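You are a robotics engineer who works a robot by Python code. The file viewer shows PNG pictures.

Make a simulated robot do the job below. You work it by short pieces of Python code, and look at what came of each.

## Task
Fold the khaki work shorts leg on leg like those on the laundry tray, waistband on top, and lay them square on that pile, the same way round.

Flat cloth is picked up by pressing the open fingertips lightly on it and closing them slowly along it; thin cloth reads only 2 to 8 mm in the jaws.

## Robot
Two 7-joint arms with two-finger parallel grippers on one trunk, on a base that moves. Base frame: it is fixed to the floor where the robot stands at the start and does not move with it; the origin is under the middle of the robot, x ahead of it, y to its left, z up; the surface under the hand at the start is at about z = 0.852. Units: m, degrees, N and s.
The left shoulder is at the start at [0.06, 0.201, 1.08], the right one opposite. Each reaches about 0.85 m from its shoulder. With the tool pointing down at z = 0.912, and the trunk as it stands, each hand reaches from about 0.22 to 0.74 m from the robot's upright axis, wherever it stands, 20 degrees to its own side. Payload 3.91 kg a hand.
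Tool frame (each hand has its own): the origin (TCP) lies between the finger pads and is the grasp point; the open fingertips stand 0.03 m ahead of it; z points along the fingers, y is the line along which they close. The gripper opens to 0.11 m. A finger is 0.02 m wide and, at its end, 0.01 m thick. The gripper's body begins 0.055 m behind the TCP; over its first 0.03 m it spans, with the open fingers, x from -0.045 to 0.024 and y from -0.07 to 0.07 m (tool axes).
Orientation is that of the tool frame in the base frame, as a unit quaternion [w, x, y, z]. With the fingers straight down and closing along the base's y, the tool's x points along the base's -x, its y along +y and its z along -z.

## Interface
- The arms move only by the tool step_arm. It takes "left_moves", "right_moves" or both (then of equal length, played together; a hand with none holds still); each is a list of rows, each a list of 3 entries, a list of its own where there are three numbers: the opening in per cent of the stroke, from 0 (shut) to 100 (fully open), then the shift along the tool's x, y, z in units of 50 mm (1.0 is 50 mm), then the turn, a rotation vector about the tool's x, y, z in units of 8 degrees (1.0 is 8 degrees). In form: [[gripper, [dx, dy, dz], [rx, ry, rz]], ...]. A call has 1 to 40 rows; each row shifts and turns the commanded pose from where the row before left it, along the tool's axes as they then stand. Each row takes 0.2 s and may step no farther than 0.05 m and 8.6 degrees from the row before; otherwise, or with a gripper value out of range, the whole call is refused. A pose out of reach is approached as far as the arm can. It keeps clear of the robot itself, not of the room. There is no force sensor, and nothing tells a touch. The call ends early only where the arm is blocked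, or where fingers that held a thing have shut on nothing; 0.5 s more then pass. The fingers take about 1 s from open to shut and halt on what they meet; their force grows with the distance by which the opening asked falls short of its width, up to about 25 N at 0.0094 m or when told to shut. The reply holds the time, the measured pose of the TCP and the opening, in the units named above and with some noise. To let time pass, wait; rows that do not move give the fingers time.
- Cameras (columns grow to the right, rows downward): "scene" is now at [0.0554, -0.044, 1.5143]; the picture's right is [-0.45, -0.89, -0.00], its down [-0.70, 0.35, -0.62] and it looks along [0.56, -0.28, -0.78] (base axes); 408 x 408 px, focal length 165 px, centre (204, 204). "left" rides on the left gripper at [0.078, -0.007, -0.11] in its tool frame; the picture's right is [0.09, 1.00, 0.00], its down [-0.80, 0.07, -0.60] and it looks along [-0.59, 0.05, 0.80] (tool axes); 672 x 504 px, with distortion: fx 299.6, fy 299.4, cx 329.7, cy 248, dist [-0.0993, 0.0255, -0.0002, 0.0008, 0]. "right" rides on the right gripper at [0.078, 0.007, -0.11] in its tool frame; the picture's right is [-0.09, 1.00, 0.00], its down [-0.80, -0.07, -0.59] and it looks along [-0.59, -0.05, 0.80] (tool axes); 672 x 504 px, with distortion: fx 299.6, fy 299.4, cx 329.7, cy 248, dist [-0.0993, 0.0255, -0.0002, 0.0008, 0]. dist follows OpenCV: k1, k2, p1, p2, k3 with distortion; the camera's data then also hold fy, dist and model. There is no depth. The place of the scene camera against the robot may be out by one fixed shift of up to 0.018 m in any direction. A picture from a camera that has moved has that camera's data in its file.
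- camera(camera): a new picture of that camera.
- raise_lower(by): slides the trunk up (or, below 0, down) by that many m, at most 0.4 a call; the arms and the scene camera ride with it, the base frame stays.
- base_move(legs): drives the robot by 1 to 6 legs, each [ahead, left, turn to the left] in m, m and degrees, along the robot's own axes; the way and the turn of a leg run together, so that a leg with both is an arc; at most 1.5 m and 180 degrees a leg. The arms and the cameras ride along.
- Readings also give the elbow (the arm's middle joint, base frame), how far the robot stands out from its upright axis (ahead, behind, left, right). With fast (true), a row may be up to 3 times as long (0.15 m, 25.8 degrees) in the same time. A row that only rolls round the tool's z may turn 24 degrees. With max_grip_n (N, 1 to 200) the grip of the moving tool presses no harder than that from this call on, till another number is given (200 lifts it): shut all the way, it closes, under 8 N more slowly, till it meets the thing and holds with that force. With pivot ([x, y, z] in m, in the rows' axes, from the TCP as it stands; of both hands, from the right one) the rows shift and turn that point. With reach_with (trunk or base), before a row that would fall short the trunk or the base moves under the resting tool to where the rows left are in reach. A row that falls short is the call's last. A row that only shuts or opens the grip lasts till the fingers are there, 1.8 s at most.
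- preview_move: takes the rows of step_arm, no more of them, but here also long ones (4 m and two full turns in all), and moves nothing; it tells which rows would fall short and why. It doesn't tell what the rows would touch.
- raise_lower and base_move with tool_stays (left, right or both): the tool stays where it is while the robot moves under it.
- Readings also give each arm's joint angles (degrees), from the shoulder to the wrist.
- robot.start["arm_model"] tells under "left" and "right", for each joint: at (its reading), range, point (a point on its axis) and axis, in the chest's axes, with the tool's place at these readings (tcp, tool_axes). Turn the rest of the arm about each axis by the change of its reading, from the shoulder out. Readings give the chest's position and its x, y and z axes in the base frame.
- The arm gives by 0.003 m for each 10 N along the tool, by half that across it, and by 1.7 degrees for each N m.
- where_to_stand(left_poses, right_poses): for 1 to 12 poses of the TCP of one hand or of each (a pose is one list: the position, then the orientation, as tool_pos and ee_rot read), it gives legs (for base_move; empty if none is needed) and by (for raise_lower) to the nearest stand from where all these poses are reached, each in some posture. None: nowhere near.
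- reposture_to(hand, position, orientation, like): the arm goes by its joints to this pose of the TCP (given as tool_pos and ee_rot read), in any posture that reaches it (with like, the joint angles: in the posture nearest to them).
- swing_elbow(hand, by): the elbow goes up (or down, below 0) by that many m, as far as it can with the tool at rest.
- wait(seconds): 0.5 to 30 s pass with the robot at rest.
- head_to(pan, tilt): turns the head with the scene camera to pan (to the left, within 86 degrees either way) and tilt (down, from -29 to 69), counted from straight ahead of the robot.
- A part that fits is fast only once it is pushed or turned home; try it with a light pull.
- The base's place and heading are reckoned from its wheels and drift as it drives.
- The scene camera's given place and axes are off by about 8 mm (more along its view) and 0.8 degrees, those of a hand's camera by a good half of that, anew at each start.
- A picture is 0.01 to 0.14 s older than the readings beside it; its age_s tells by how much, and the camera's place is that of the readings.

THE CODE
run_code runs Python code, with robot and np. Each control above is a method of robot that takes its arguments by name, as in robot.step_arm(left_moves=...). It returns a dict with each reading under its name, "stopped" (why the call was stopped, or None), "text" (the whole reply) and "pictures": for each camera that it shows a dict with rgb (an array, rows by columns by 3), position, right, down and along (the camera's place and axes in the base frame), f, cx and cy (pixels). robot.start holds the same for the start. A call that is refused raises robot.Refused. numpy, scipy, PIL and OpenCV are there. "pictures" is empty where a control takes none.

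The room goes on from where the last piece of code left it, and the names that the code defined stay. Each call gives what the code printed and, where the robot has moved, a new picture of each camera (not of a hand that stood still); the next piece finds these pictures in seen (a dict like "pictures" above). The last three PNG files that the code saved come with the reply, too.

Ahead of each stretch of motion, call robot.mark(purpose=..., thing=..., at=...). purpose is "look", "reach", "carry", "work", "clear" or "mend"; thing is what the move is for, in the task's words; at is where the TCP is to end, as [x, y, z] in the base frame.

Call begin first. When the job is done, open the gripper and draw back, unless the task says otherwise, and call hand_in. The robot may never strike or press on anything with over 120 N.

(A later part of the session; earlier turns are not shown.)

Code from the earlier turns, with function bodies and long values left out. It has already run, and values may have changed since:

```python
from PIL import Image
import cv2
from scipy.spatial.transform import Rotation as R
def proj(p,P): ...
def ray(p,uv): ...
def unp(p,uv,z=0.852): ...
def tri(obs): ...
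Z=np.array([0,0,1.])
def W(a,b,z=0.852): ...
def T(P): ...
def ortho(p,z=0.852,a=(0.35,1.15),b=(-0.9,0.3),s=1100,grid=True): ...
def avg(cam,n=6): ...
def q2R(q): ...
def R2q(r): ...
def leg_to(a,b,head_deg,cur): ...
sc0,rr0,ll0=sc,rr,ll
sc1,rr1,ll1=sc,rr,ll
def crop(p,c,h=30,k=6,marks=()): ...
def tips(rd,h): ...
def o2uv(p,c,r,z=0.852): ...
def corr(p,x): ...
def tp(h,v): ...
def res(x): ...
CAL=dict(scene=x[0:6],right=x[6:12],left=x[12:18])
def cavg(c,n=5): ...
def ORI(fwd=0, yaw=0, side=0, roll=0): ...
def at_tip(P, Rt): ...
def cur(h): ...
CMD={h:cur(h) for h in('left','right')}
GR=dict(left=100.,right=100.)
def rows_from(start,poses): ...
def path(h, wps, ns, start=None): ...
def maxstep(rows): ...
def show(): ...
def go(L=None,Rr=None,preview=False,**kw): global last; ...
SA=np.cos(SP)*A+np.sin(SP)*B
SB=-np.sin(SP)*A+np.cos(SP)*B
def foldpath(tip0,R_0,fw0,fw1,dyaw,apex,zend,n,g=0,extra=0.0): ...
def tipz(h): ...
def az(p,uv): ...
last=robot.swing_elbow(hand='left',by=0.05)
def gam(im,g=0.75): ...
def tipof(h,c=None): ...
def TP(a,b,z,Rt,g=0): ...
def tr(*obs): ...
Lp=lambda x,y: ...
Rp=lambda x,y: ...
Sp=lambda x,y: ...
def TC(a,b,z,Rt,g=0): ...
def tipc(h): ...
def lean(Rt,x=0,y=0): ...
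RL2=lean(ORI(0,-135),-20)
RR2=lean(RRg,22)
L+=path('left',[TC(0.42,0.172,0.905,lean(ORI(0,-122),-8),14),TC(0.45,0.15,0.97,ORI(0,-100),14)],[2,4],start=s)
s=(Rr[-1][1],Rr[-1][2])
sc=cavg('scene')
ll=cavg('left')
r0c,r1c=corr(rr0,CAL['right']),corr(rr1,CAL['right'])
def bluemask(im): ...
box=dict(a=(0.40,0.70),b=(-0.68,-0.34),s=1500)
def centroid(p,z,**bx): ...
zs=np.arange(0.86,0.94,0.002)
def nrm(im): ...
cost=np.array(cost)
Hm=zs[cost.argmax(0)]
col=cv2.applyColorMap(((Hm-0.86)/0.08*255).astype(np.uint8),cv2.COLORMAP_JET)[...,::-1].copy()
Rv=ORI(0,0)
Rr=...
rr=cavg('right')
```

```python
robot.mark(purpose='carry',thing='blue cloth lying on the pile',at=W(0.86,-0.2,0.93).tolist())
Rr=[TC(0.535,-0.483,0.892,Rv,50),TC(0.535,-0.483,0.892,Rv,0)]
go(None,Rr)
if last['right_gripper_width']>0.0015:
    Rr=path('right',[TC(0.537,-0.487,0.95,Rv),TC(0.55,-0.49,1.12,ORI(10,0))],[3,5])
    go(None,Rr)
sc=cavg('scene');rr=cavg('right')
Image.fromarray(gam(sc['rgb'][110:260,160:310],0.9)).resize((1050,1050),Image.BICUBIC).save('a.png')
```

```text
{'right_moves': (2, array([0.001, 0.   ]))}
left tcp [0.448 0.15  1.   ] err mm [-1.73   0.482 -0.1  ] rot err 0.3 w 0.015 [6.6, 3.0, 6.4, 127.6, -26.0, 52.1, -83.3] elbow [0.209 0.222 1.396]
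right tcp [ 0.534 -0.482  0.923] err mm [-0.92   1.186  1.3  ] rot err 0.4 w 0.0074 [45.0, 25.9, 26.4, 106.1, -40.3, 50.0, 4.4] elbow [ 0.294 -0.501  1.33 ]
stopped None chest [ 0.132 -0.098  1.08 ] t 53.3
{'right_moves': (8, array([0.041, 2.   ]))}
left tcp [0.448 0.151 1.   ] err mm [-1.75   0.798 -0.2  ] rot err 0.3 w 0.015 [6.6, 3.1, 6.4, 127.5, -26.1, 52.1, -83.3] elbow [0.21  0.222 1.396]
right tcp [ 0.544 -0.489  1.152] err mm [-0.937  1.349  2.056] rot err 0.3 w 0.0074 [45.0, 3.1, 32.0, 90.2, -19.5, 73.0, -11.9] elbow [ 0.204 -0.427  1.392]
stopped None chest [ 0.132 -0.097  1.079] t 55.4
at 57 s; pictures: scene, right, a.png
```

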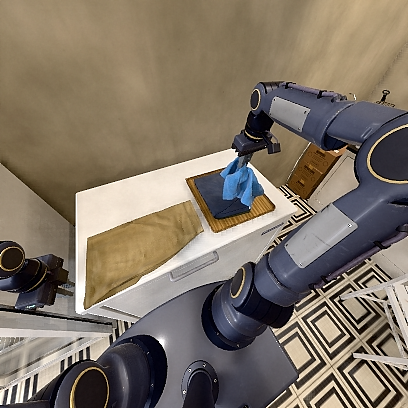

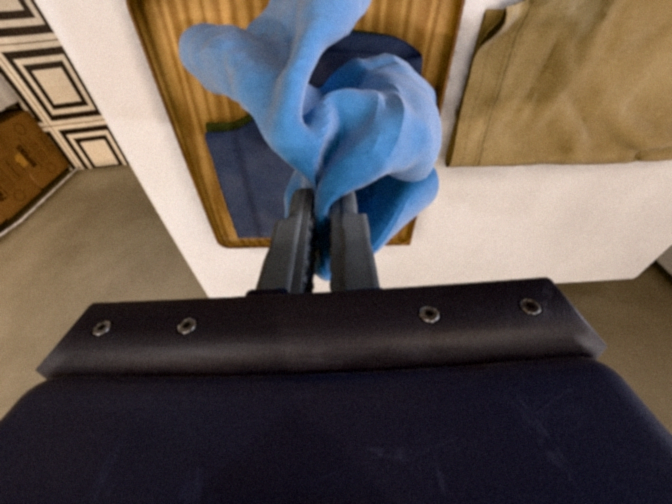

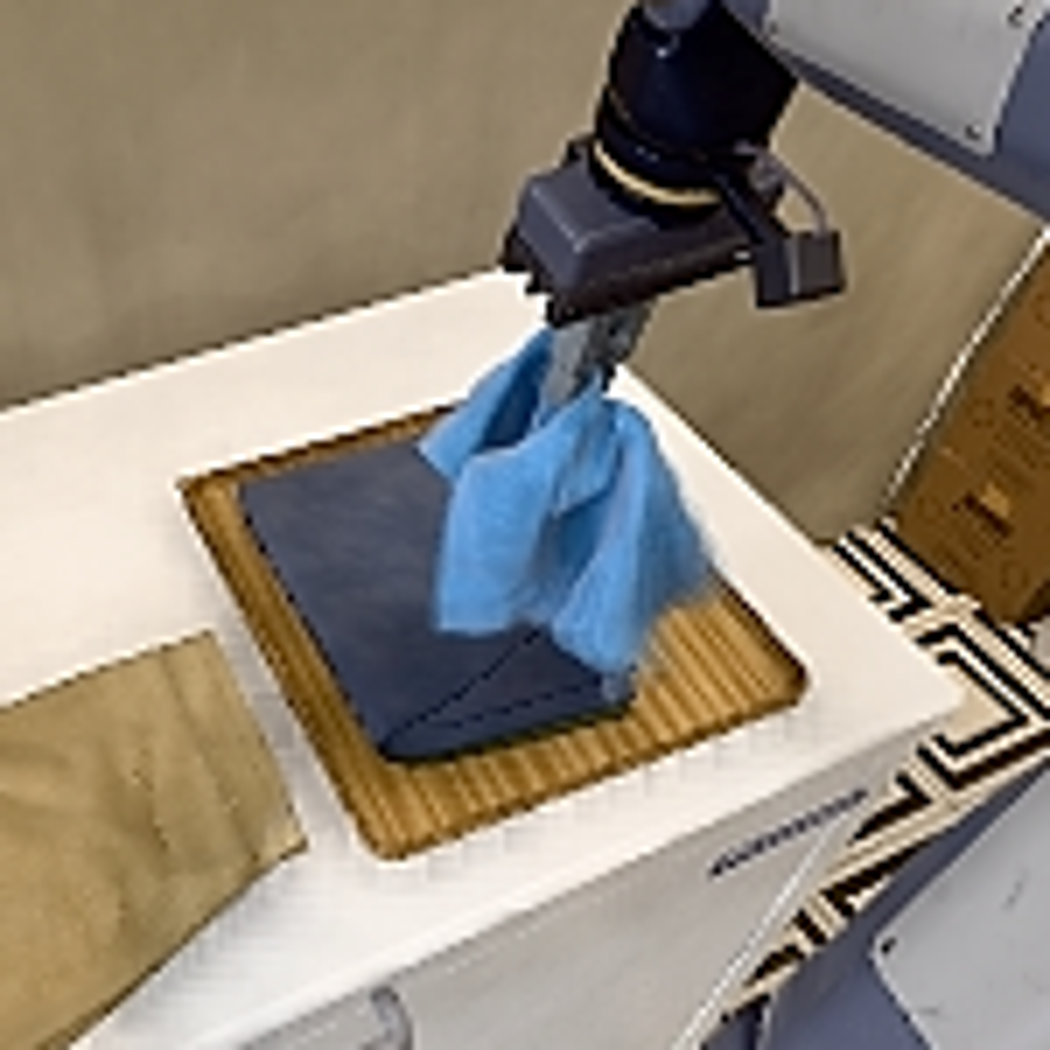

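```python
Rt1=ORI(28,5);Rt2=ORI(20,5)
Rr=path('right',[TC(0.74,-0.36,1.11,ORI(22,3)),TC(0.875,-0.21,1.045,Rt1),TC(0.882,-0.20,0.905,Rt2)],[6,6,6])
go(None,Rr,preview=True)
robot.mark(purpose='carry',thing='blue cloth lying on the pile',at=Rr[-1][1].tolist())
go(None,Rr)
sc=cavg('scene');rr=cavg('right')
Image.fromarray(ortho(sc,z=0.87)).save('a.png')
```

```text
{'right_moves': (18, array([0.043, 2.061]))}
every row is in reach
{'right_moves': (18, array([0.043, 2.061]))}
left tcp [0.448 0.151 1.   ] err mm [-1.752  1.336 -0.2  ] rot err 0.3 w 0.015 [6.6, 2.7, 6.4, 127.7, -25.9, 52.2, -83.4] elbow [0.207 0.222 1.396]
right tcp [ 0.87  -0.199  0.934] err mm [-1.565  1.891  0.609] rot err 0.3 w 0.0073 [-1.6, 72.8, 27.9, 37.3, -54.1, 62.0, 20.3] elbow [ 0.513 -0.325  1.176]
stopped None chest [ 0.133 -0.097  1.079] t 63.4
at 63 s; pictures: scene, right, a.png
```

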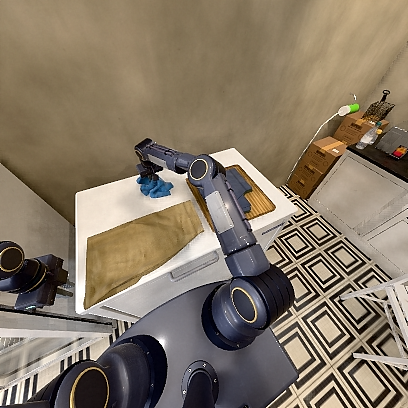

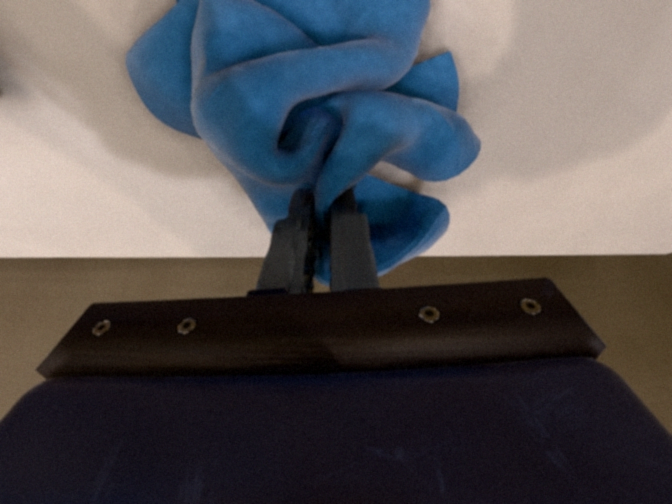

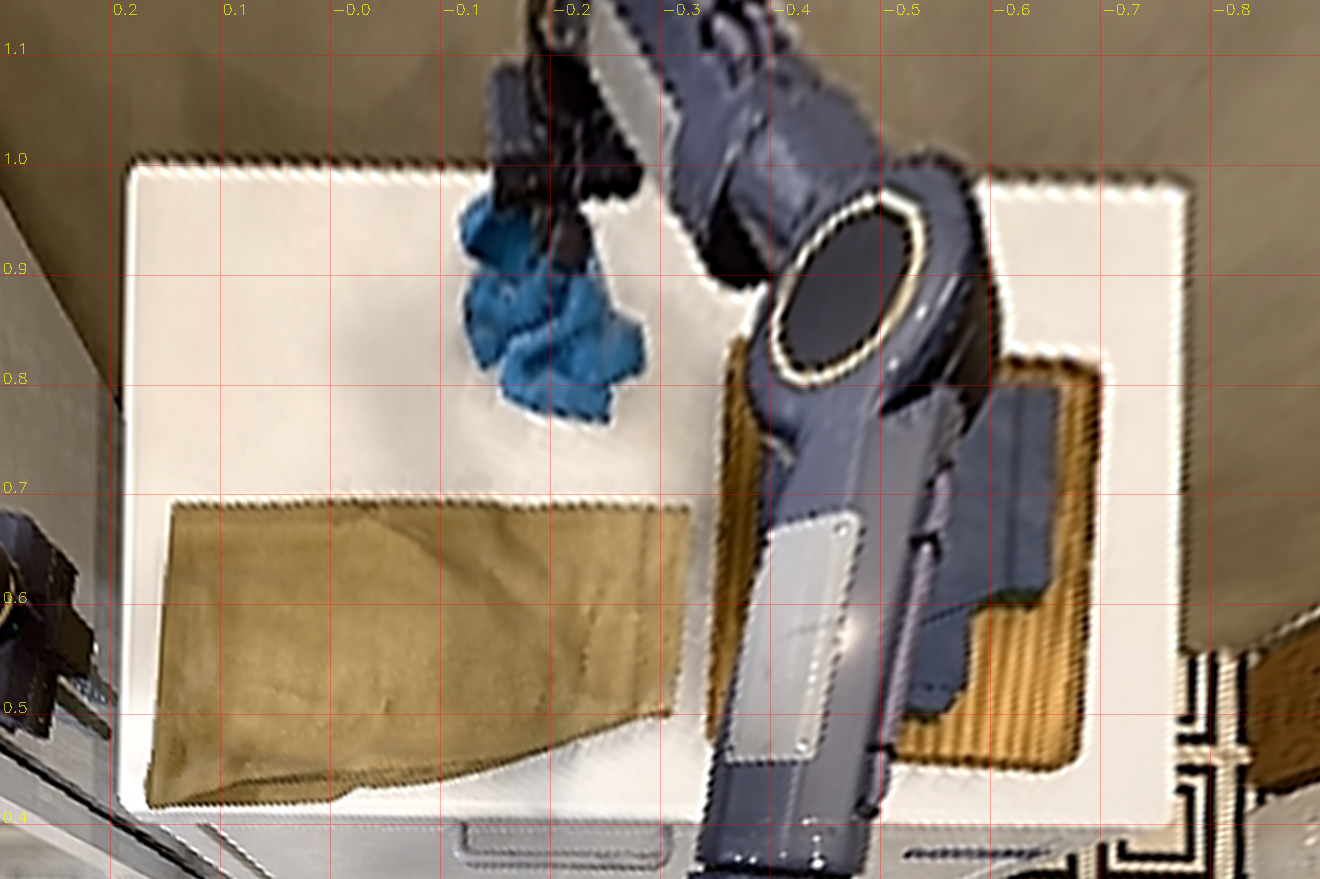

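```python
robot.mark(purpose='clear',thing='blue cloth lying on the pile',at=W(0.83,-0.19,1.01).tolist())
Rr=[TC(0.882,-0.20,0.903,Rt2,35)]
go(None,Rr)
Rr=path('right',[TC(0.862,-0.198,0.96,Rt2,45),TC(0.78,-0.15,0.99,ORI(10,0),50),TC(0.675,-0.08,0.95,ORI(0,-3),50)],[3,4,6])
L=path('left',[TC(0.455,0.06,0.97,ORI(0,-45),40),TC(0.462,-0.04,0.945,ORI(0,-3),50)],[7,6])
go(L,Rr,preview=True)
robot.mark(purpose='reach',thing='middle of the khaki work shorts',at=W(0.67,-0.06,0.885).tolist())
go(L,Rr)
sc=cavg('scene');rr=cavg('right');ll=cavg('left')
sc4,rr4,ll4=sc,rr,ll
Image.fromarray(ortho(sc,z=0.88,a=(0.4,0.88),b=(-0.75,-0.27),s=2000)).save('a.png')
Image.fromarray(np.vstack([gam(ortho(p,z=0.86,a=(0.38,0.76),b=(-0.42,0.22),s=1600)) for p in (rr,ll)])).save('b.png')
```

```text
{'right_moves': (1, array([0.002, 0.   ]))}
left tcp [0.448 0.151 1.   ] err mm [-1.714  1.244 -0.3  ] rot err 0.3 w 0.015 [6.6, 2.7, 6.4, 127.7, -25.9, 52.2, -83.4] elbow [0.207 0.222 1.396]
right tcp [ 0.871 -0.199  0.933] err mm [-0.859  1.745  2.109] rot err 0.3 w 0.0383 [-1.7, 73.0, 27.9, 36.9, -54.0, 62.1, 20.0] elbow [ 0.514 -0.324  1.175]
stopped None chest [ 0.133 -0.097  1.079] t 65.0
{'left_moves': (13, array([0.019, 7.857])), 'right_moves': (13, array([0.028, 2.794]))}
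every row is in reach
{'left_moves': (13, array([0.019, 7.857])), 'right_moves': (13, array([0.028, 2.794]))}
left tcp [ 0.461 -0.04   0.975] err mm [-0.999 -0.128  0.1  ] rot err 0.3 w 0.0549 [-26.5, 25.5, 7.0, 121.2, -27.0, 48.1, 51.2] elbow [0.322 0.147 1.389]
right tcp [ 0.674 -0.079  0.982] err mm [-1.261  1.037  1.5  ] rot err 0.1 w 0.0553 [-10.8, 58.6, 31.1, 68.1, -45.2, 75.6, 52.4] elbow [ 0.474 -0.309  1.265]
stopped None chest [ 0.133 -0.097  1.08 ] t 68.1
at 68 s; pictures: scene, right, left, a.png, b.png
```

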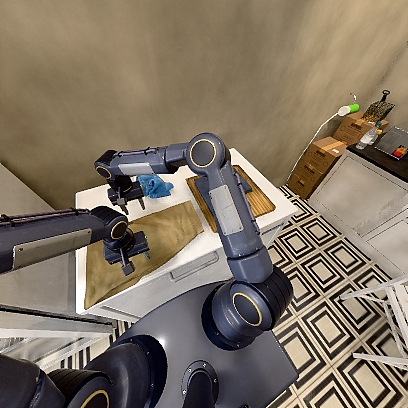

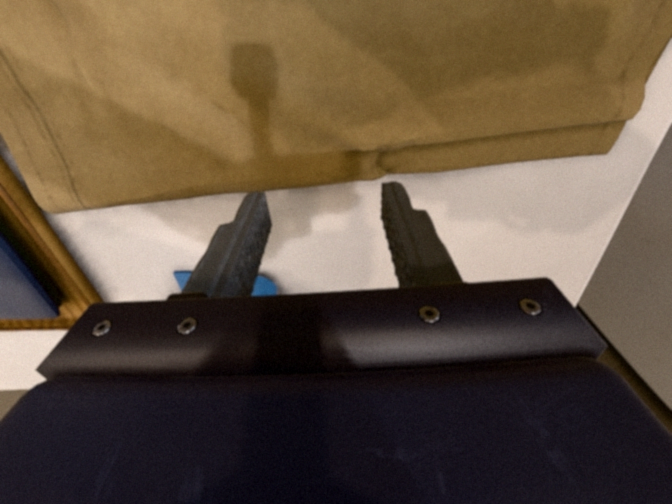

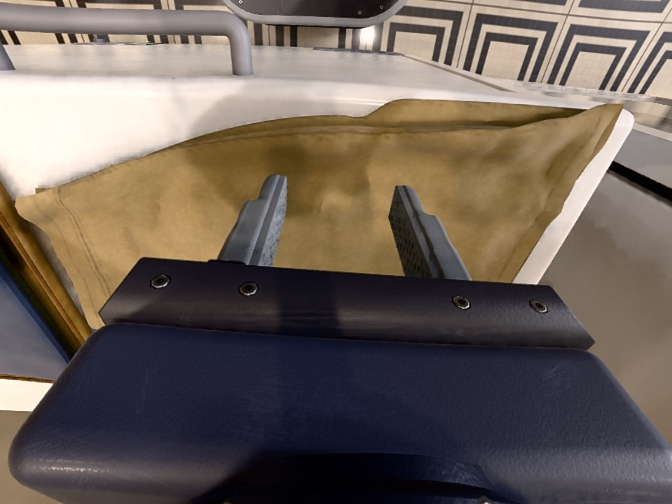

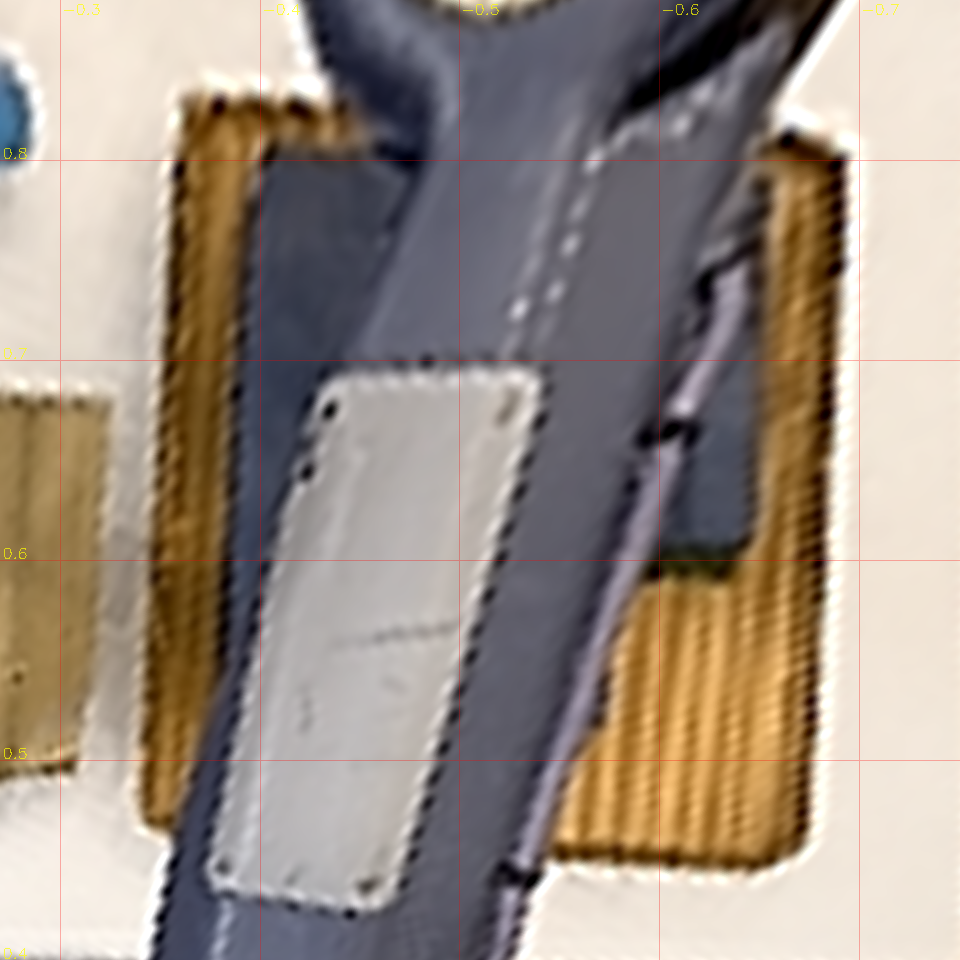

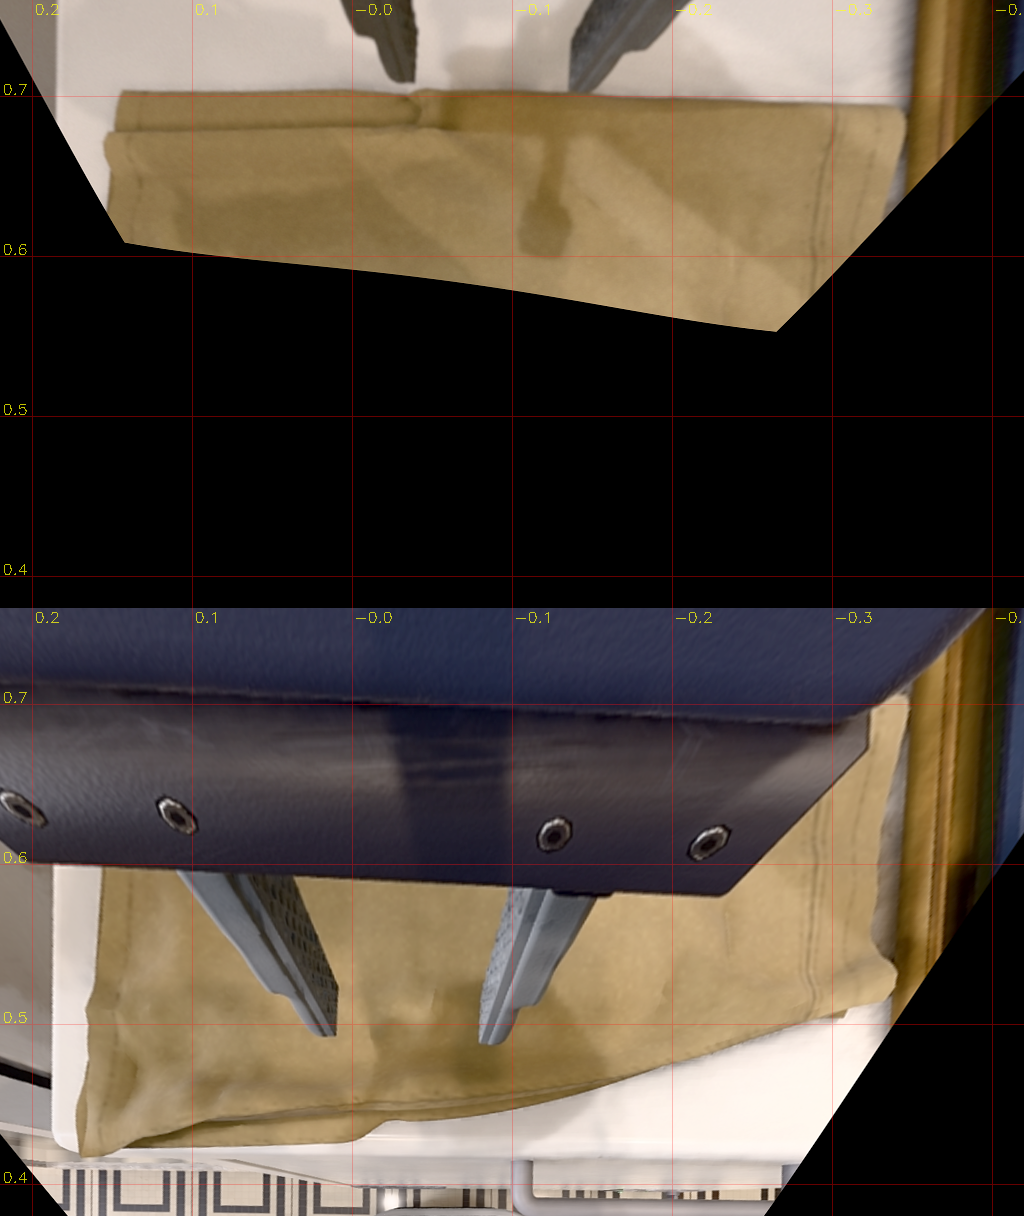

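```python
Image.fromarray(gam(ll['rgb'][80:220,130:650])).resize((1560,420),Image.BICUBIC).save('a.png')
Image.fromarray(gam(ll['rgb'][85:165,330:640],0.6)).resize((1550,400),Image.LANCZOS).save('b.png')
Image.fromarray(gam(rr['rgb'][100:230,230:672],0.7)).resize((1547,455),Image.BICUBIC).save('c.png')
print(T(ll['position']))
```

```text
[ 0.388 -0.047  1.086]
at 68 s; pictures: a.png, b.png, c.png
```

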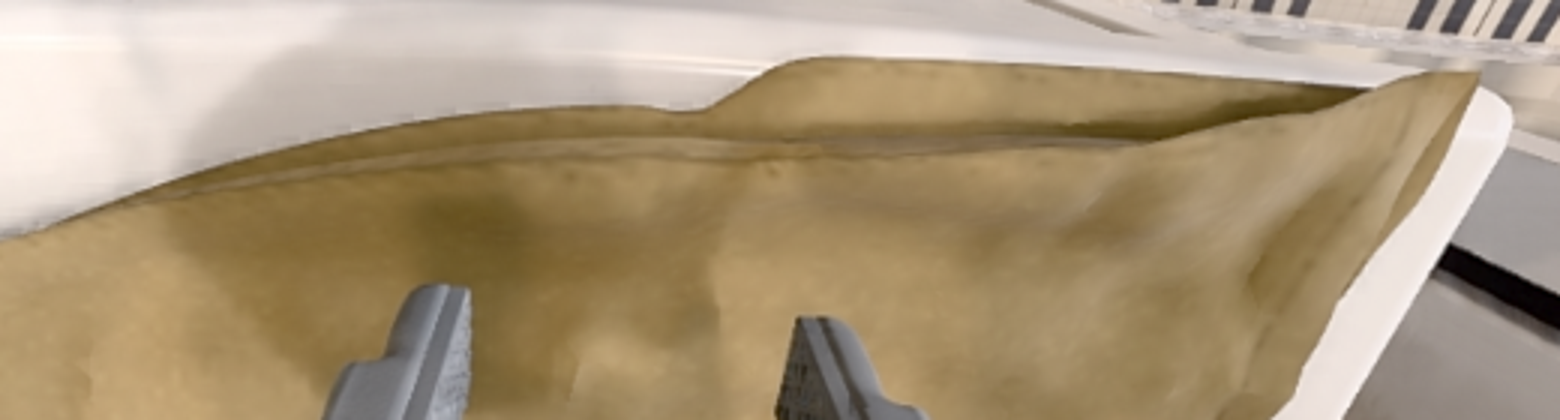

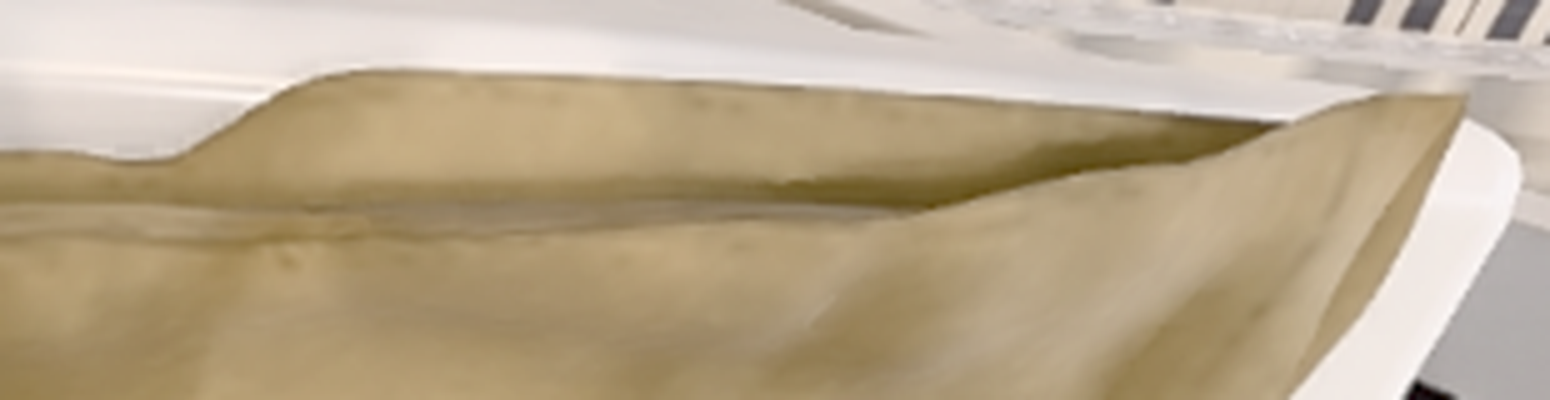

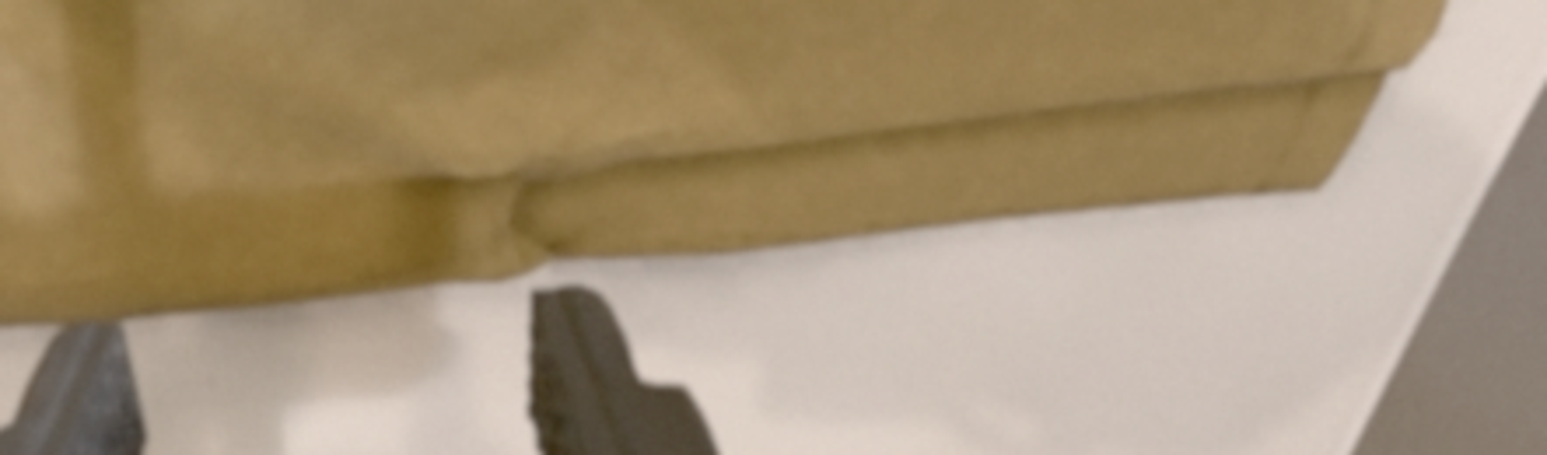

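```python
Rp_=ORI(0,-3.5)
pN=np.array([0.476,-0.053]);pF=np.array([0.671,-0.065])
L=path('left',[TC(*pN,0.885,Rp_,64),TC(*pN,0.856,Rp_,64)],[3,3]);Rr=path('right',[TC(*pF,0.885,Rp_,64),TC(*pF,0.855,Rp_,64)],[3,3])
go(L,Rr,preview=True)
robot.mark(purpose='reach',thing='middle of the khaki work shorts',at=L[-1][1].tolist())
go(L,Rr)
print(tipc('left'),tipc('right'))
```

```text
{'left_moves': (6, array([0.026, 0.167])), 'right_moves': (6, array([0.027, 0.167]))}
every row is in reach
{'left_moves': (6, array([0.026, 0.167])), 'right_moves': (6, array([0.027, 0.167]))}
left tcp [ 0.474 -0.053  0.887] err mm [-1.697  0.235  1.1  ] rot err 0.3 w 0.0699 [-26.6, 40.9, 2.0, 121.0, -36.5, 33.1, 58.4] elbow [0.39  0.098 1.354]
right tcp [ 0.669 -0.064  0.887] err mm [-1.511  1.361  2.4  ] rot err 0.1 w 0.0703 [-10.4, 67.2, 27.8, 70.3, -49.3, 65.7, 56.7] elbow [ 0.498 -0.292  1.222]
stopped None chest [ 0.133 -0.097  1.079] t 70.0
[ 0.474 -0.053  0.857] [ 0.669 -0.064  0.857]
at 70 s; pictures: scene, right, left
```

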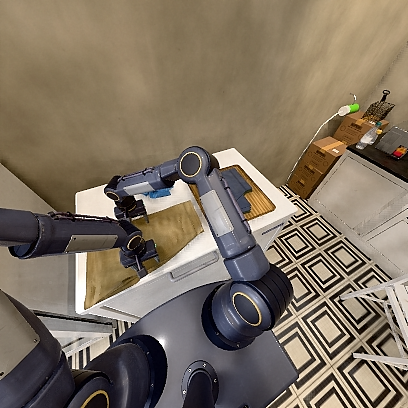

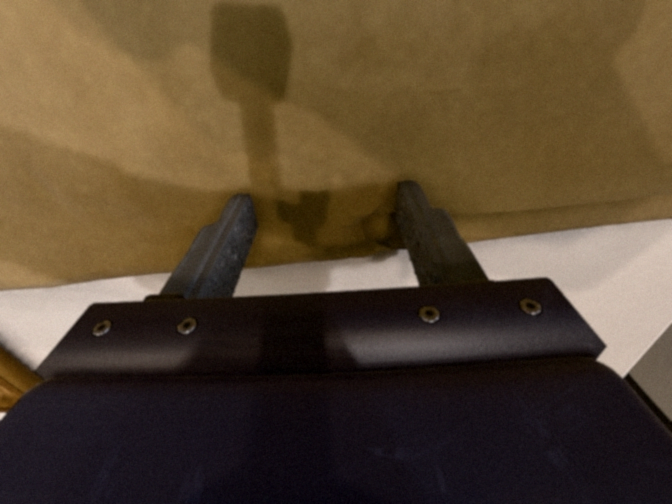

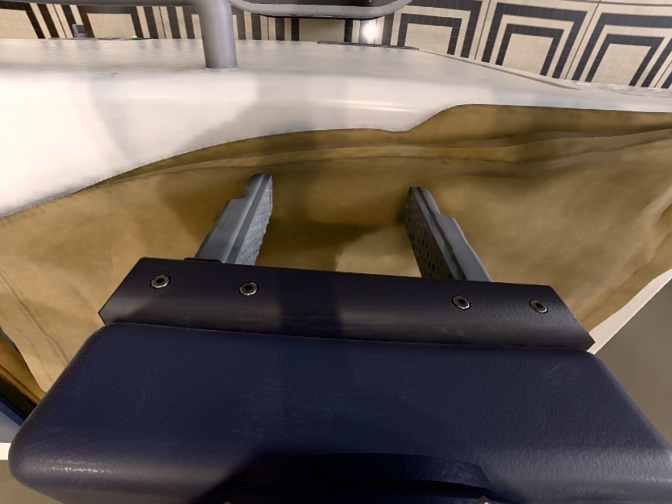

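```python
gs=np.r_[64,np.linspace(60,0,14),0,0]
zz=np.r_[0,np.linspace(0.0002,0.0012,16)]
L=[TC(pN[0]+0.0001*i,pN[1],0.8538-z,Rp_,g) for i,(g,z) in enumerate(zip(gs,zz))];Rr=[TC(pF[0]+0.0001*i,pF[1],0.853-z,Rp_,g) for i,(g,z) in enumerate(zip(gs,zz))]
go(L,Rr)
print(tipc('left'),tipc('right'))
rr=cavg('right');ll=cavg('left')
Image.fromarray(np.hstack([crop(ll,(338,170),110,3),crop(rr,(326,170),110,3)])).save('a.png')
```

```text
{'left_moves': (17, array([0.002, 0.   ])), 'right_moves': (17, array([0.002, 0.   ]))}
left tcp [ 0.476 -0.052  0.886] err mm [-1.646  0.686  3.7  ] rot err 0.3 w 0.0087 [-26.2, 41.2, 2.1, 120.4, -36.2, 33.4, 57.9] elbow [0.391 0.099 1.352]
right tcp [ 0.671 -0.063  0.888] err mm [-1.961  1.718  5.9  ] rot err 0.4 w 0.011 [-10.4, 67.2, 27.5, 70.1, -49.2, 65.2, 56.7] elbow [ 0.497 -0.291  1.222]
stopped None chest [ 0.132 -0.097  1.079] t 74.3
[ 0.476 -0.052  0.856] [ 0.671 -0.063  0.858]
at 74 s; pictures: scene, right, left, a.png
```

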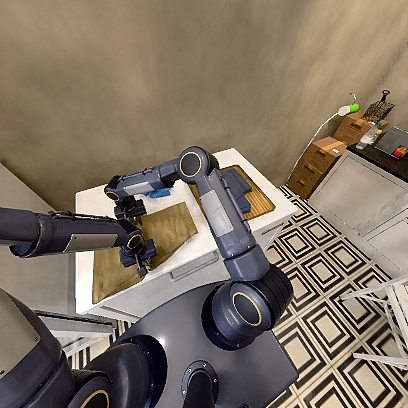

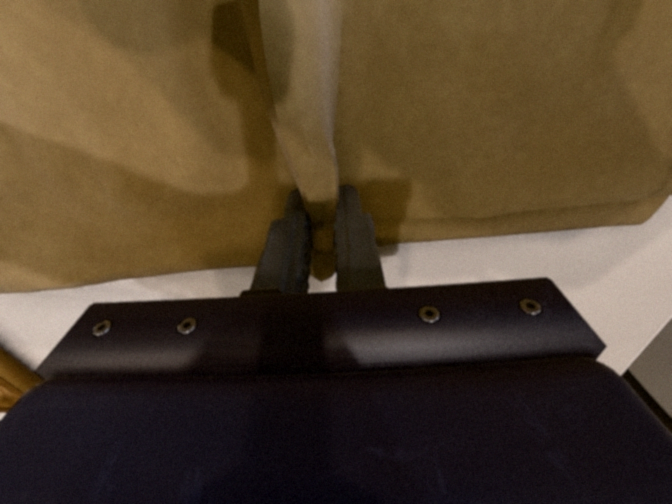

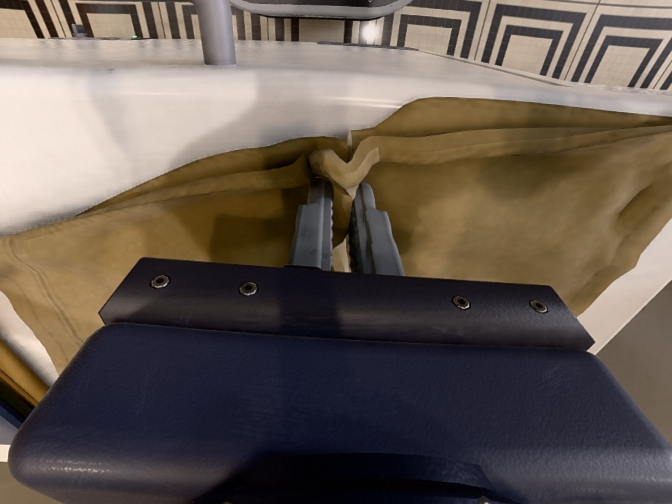

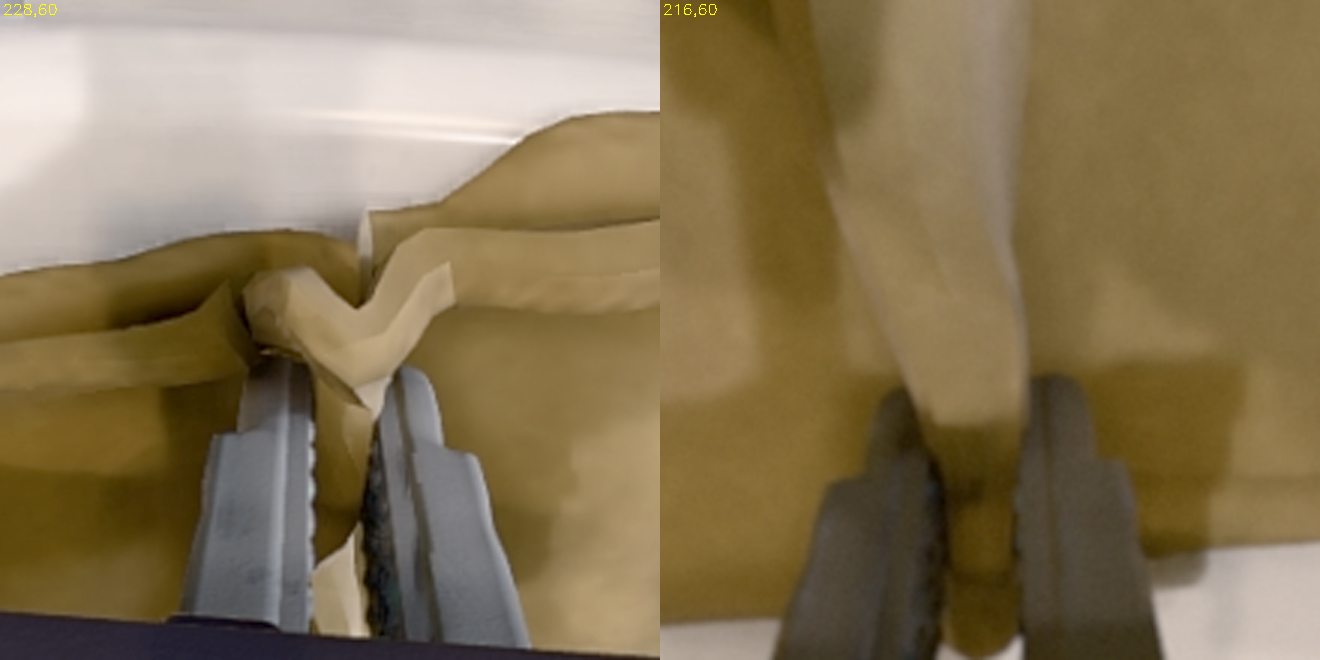

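```python
def laypose(u,l0,l1,sh=(0,0),b0=-0.68,b1=-0.412,z0=1.125,z1=0.902,da=0.096):
    # u 0..1; returns left and right poses
    ln=l0+(l1-l0)*u; Rt=R.from_rotvec(-SA*np.radians(ln))*Rp_
    db=b0+(b1-b0)*u; z=z0+(z1-z0)*u
    mid=W(0.574+da+sh[0],b1+sh[1],0)+SB*(db-b1)+Z*z
    return [(0,mid+s*SA*0.0977-Rt.apply([0,0,0.03]),Rt) for s in(-1,1)]
print(T(laypose(1,0,50)[0][2].apply([0,0,1])))
for ab,bb,l0,l1 in [(0.145,-0.40,35,45),(0.145,-0.36,45,45),(0.145,-0.44,30,35),(0.145,-0.40,50,50)]:
    sh=(0.132-ab,-0.099-bb)
    L=[TC(*pN,1.14,Rp_)];Rr=[TC(*pF,1.14,Rp_)]
    for u in np.linspace(0,1,11):
        l,r=laypose(u,l0,l1,sh);L.append(l);Rr.append(r)
    print(ab,bb,l0,l1);go(L,Rr,preview=True)
```

```text
[-0.047 -0.765 -0.643]
0.145 -0.4 35 45
{'left_moves': (12, array([ 0.311, 35.   ])), 'right_moves': (12, array([ 0.311, 35.   ]))}
left hand would fall short: row 2 (row 2: the arm would meet the other arm; short by 0.098 m and 11.0 degrees; another posture of the arm reaches the last pose; with reach_with the robot looks for a place from which the rows are in reach)
right hand would fall short: row 3, 11, 12 (row 3: the arm would meet the other arm; short by 0.031 m and 1.0 degrees; no clear posture reaches the last pose from here; it does with the base 0.1 m ahead and 0.0 to the left; it does with the tool turned by [13.0, -23.0, 15.0] degrees about the base axes; with reach_with the robot looks for a place from which the rows are in reach)
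0.145 -0.36 45 45
{'left_moves': (12, array([ 0.346, 45.   ])), 'right_moves': (12, array([ 0.346, 45.   ]))}
left hand would fall short: row 2, 3 (row 2: the arm would meet the other arm; short by 0.134 m and 18.0 degrees; the last pose is in reach with the trunk moved by -0.05 m; with reach_with the robot looks for a place from which the rows are in reach)
right hand would fall short: row 3, 4 (row 3: the arm would meet the other arm; short by 0.035 m and 0.0 degrees; no clear posture reaches the last pose from here; it does with the base 0.1 m ahead and 0.0 to the left; it does with the tool turned by [6.0, -11.0, 8.0] degrees about the base axes; with reach_with the robot looks for a place from which the rows are in reach)
0.145 -0.44 30 35
{'left_moves': (12, array([ 0.287, 30.   ])), 'right_moves': (12, array([ 0.288, 30.   ]))}
left hand would fall short: row 2 (row 2: the arm would meet the other arm; short by 0.076 m and 8.0 degrees; another posture of the arm reaches the last pose; with reach_with the robot looks for a place from which the rows are in reach)
right hand would fall short: row 3, 11, 12 (row 3: the arm would meet the other arm; short by 0.029 m and 0.0 degrees; no clear posture reaches the last pose from here; it does with the base 0.1 m ahead and 0.0 to the left; it does with the tool turned by [12.0, -25.0, 12.0] degrees about the base axes; with reach_with the robot looks for a place from which the rows are in reach)
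0.145 -0.4 50 50
{'left_moves': (12, array([ 0.305, 50.   ])), 'right_moves': (12, array([ 0.305, 50.   ]))}
left hand would fall short: row 2, 3 (row 2: the arm would meet the other arm; short by 0.13 m and 21.0 degrees; another posture of the arm reaches the last pose; with reach_with the robot looks for a place from which the rows are in reach)
right hand would fall short: row 3, 4, 10, 11, 12 (row 3: the arm would meet the other arm; short by 0.035 m and 0.0 degrees; no clear posture reaches the last pose from here; it does with the base 0.1 m ahead and 0.0 to the left; it does with the tool turned by [13.0, -21.0, 16.0] degrees about the base axes; with reach_with the robot looks for a place from which the rows are in reach)
at 74 s; pictures: scene
```

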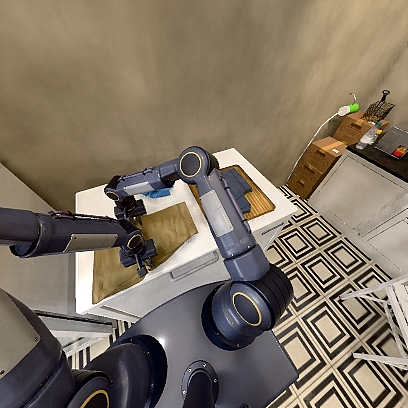

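```python
def rel(pose,ab,bb,psi,dz=0):
    g,P,Rt=pose; Rz=R.from_rotvec(-Z*np.radians(psi))
    return (g,Rz.apply(P-W(ab,bb,dz))+W(0.132,-0.099,0),Rz*Rt)
def pv(L,Rr):
    t=robot.preview_move(left_moves=rows_from(CMD['left'],L),right_moves=rows_from(CMD['right'],Rr))['text']
    return t
def ok(u,ln,ab,bb,psi,dz=0):
    l,r=laypose(u,ln,ln);l=rel(l,ab,bb,psi,dz);r=rel(r,ab,bb,psi,dz)
    t=pv([l],[r])
    return '.' if t.startswith('every') else ('X' if 'other arm' in t else 'r')
import time;t0=time.time()
bbs=np.arange(-0.30,-0.76,-0.05);print('              ',np.round(bbs,2))
for ab,psi in[(0.145,0),(0.10,20)]:
    for u,ln in[(0,10),(0,30),(0.33,30),(0.66,35),(1,30),(1,45)]:
        print(ab,psi,u,ln,' '.join(ok(u,ln,ab,bb,psi,0.0) for bb in bbs))
print(time.time()-t0)
```

```text
[-0.3  -0.35 -0.4  -0.45 -0.5  -0.55 -0.6  -0.65 -0.7  -0.75]
0.145 0 0 10 X X X X X . . . X X
0.145 0 0 30 X X X X X X X X X X
0.145 0 0.33 30 X . . . . . X X r r
0.145 0 0.66 35 . . . . X X r r r r
0.145 0 1 30 . . . r r r r r r r
0.145 0 1 45 . . r r r r r r r r
0.1 20 0 10 X X X X X . . . . X
0.1 20 0 30 X X X X . X X X X X
0.1 20 0.33 30 X . . . . . . X X X
0.1 20 0.66 35 . . . . . X X X X r
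0.1 20 1 30 . . . . r r r r r r
0.1 20 1 45 . . . r r r r r r r
32.40572190284729
at 74 s; pictures: scene
```

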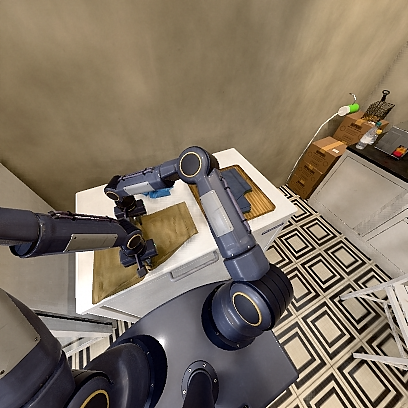

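```python
def lnf(u): return np.interp(u,[0,0.4,1],[8,26,42])
def seqtest(us,ab,bb,dz=0,psi=0):
    P=[laypose(u,lnf(u),lnf(u)) for u in us]
    Ls=[rel(p[0],ab,bb,psi,dz) for p in P];Rs=[rel(p[1],ab,bb,psi,dz) for p in P]
    z0=max(T(Ls[0][1])[2]-0.03,0.95)
    GR['left']=GR['right']=0
    L=path('left',[TC(*pN,z0,Rp_),Ls[0]],[3,6])+Ls[1:];Rr=path('right',[TC(*pF,z0,Rp_),Rs[0]],[3,6])+Rs[1:]
    return pv(L,Rr)[:330].replace('\n',' | ')
for bb in(-0.53,-0.56,-0.59):
    print('A',bb,seqtest(np.linspace(0,0.5,6),0.145,bb,0.0))
for bb in(-0.36,-0.38,-0.40):
    print('C',bb,seqtest(np.linspace(0.3,1,8),0.145,bb,0.0))
```

```text
A -0.53 right hand would fall short: row 14 (row 14: the arm would meet the other arm; short by 0.003 m and 0.0 degrees; another posture of the arm reaches the last pose; with reach_with the robot looks for a place from which the rows are in reach)
A -0.56 right hand would fall short: row 13, 14 (row 13: the arm would meet the other arm; short by 0.016 m and 2.0 degrees; no clear posture reaches the last pose from here; it does with the base 0.1 m ahead and 0.0 to the left; it does with the tool turned by [11.0, -26.0, 10.0] degrees about the base axes; with reach_with the robot l
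A -0.59 right hand would fall short: row 12, 13, 14 (row 12: the arm would meet the other arm; short by 0.017 m and 2.0 degrees; no clear posture reaches the last pose from here; it does with the base 0.1 m ahead and 0.0 to the left; it does with the tool turned by [11.0, -26.0, 10.0] degrees about the base axes; with reach_with the rob
C -0.36 every row is in reach
C -0.38 right hand would fall short: row 16 (row 16: joint 4 at its end (1 is at the shoulder); short by 0.007 m and 1.0 degrees; no clear posture reaches the last pose from here; it does with the base 0.1 m ahead and 0.0 to the left; it does with the tool turned by [12.0, -23.0, 14.0] degrees about the base axes; with reach_with the ro
C -0.4 right hand would fall short: row 16 (row 16: the arm would meet the other arm; short by 0.027 m and 2.0 degrees; no clear posture reaches the last pose from here; it does with the base 0.1 m ahead and 0.0 to the left; it does with the tool turned by [12.0, -23.0, 14.0] degrees about the base axes; with reach_with the robot looks
at 74 s; pictures: scene
```

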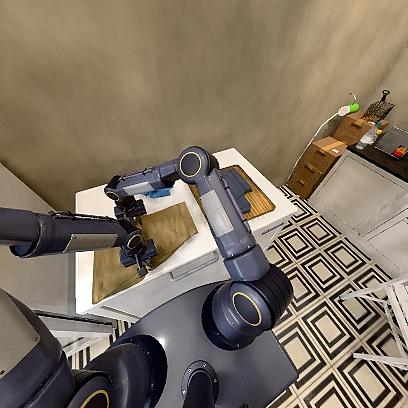

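```python
print('rack',T(unp(sc4,(343,297),0.0)),T(unp(sc4,(355,355),0.0)),T(unp(sc4,(343,297),0.5)))
GR['left']=GR['right']=0
pN2=pN+[0.0016,0];pF2=pF+[0.0016,0]
L=path('left',[TC(*pN2,0.875,Rp_),TC(*(pN2+[0.008,0]),1.0,Rp_),TC(*(pN2+[0.02,-0.03]),1.15,Rp_)],[2,5,7])
Rr=path('right',[TC(*pF2,0.875,Rp_),TC(*(pF2+[0.008,0]),1.0,Rp_),TC(*(pF2+[0.02,-0.03]),1.15,Rp_)],[2,5,7])
go(L,Rr,preview=True)
robot.mark(purpose='carry',thing='khaki work shorts',at=W(0.574,-0.41,0.925).tolist())
go(L[:6],Rr[:6])
sc=cavg('scene');rr=cavg('right');ll=cavg('left')
Image.fromarray(gam(ll['rgb'][0:290,60:620])).resize((1400,725),Image.BICUBIC).save('a.png')
```

```text
rack [-0.106 -1.258  0.   ] [-0.368 -1.012  0.   ] [-0.011 -0.889  0.5  ]
{'left_moves': (14, array([0.028, 0.   ])), 'right_moves': (14, array([0.028, 0.   ]))}
every row is in reach
{'left_moves': (6, array([0.028, 0.   ])), 'right_moves': (6, array([0.028, 0.   ]))}
left tcp [ 0.483 -0.052  1.004] err mm [-1.016  0.821 -0.115] rot err 0.4 w 0.0084 [-25.6, 25.4, 9.5, 114.3, -25.1, 55.2, 48.6] elbow [0.322 0.15  1.388]
right tcp [ 0.677 -0.063  1.005] err mm [-1.702  1.703  0.223] rot err 0.2 w 0.0093 [-13.6, 59.0, 31.5, 63.4, -44.1, 79.5, 52.6] elbow [ 0.472 -0.295  1.267]
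stopped None chest [ 0.133 -0.097  1.08 ] t 76.6
at 77 s; pictures: scene, right, left, a.png
```

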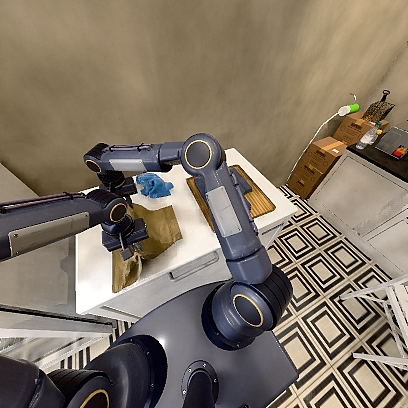

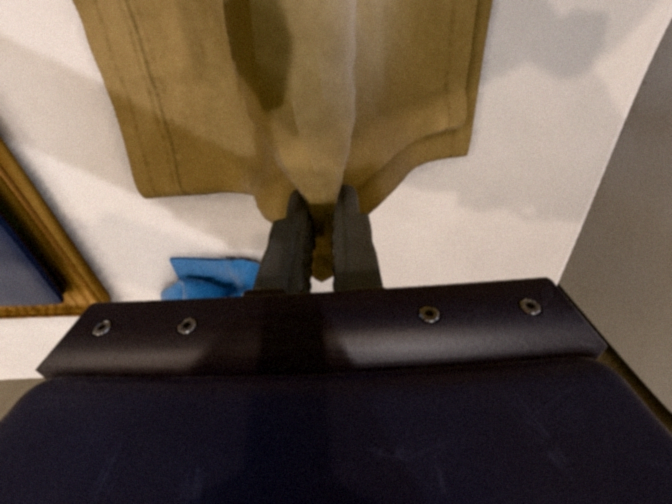

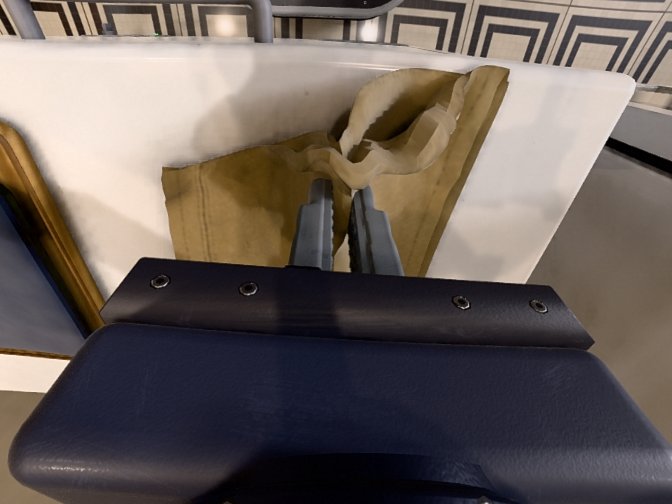

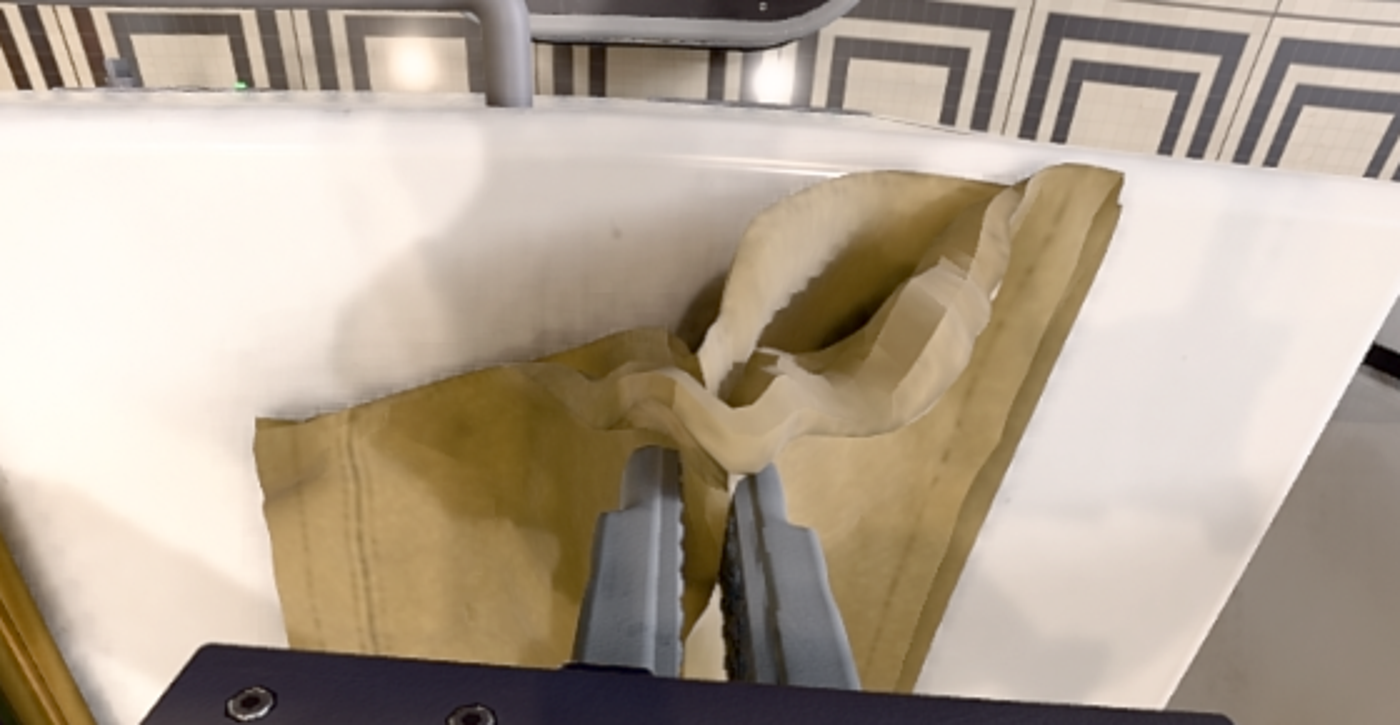

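```python
go(L[6:],Rr[6:])
s0c=corr(sc0,CAL['scene']);s1c=corr(sc1,CAL['scene'])
print('rack foot',tr((s0c,(381,348)),(s1c,(342,297))))
sc=cavg('scene');rr=cavg('right');ll=cavg('left')
Image.fromarray(np.hstack([cv2.resize(p['rgb'][230:408,290:408],None,fx=5,fy=5,interpolation=cv2.INTER_CUBIC) for p in (s0c,s1c)])).save('a.png')
Image.fromarray(gam(ll['rgb'][0:290,160:520])).resize((1080,870),Image.BICUBIC).save('b.png')
```

```text
{'left_moves': (8, array([0.026, 0.   ])), 'right_moves': (8, array([0.025, 0.   ]))}
left tcp [ 0.496 -0.082  1.179] err mm [-1.415  1.435 -0.9  ] rot err 0.4 w 0.0082 [-32.0, 20.1, 14.0, 88.0, -18.6, 87.4, 46.0] elbow [0.29  0.155 1.399]
right tcp [ 0.691 -0.094  1.18 ] err mm [-1.856  1.445  0.1  ] rot err 0.2 w 0.0093 [-21.3, 54.5, 32.2, 35.8, -41.9, 106.1, 40.2] elbow [ 0.447 -0.273  1.299]
stopped None chest [ 0.133 -0.097  1.08 ] t 78.8
rack foot (array([-0.107, -1.277, -0.046]), [array([1.1, 0.5]), array([-0.8, -0.1])])
at 81 s; pictures: scene, right, left, a.png, b.png
```

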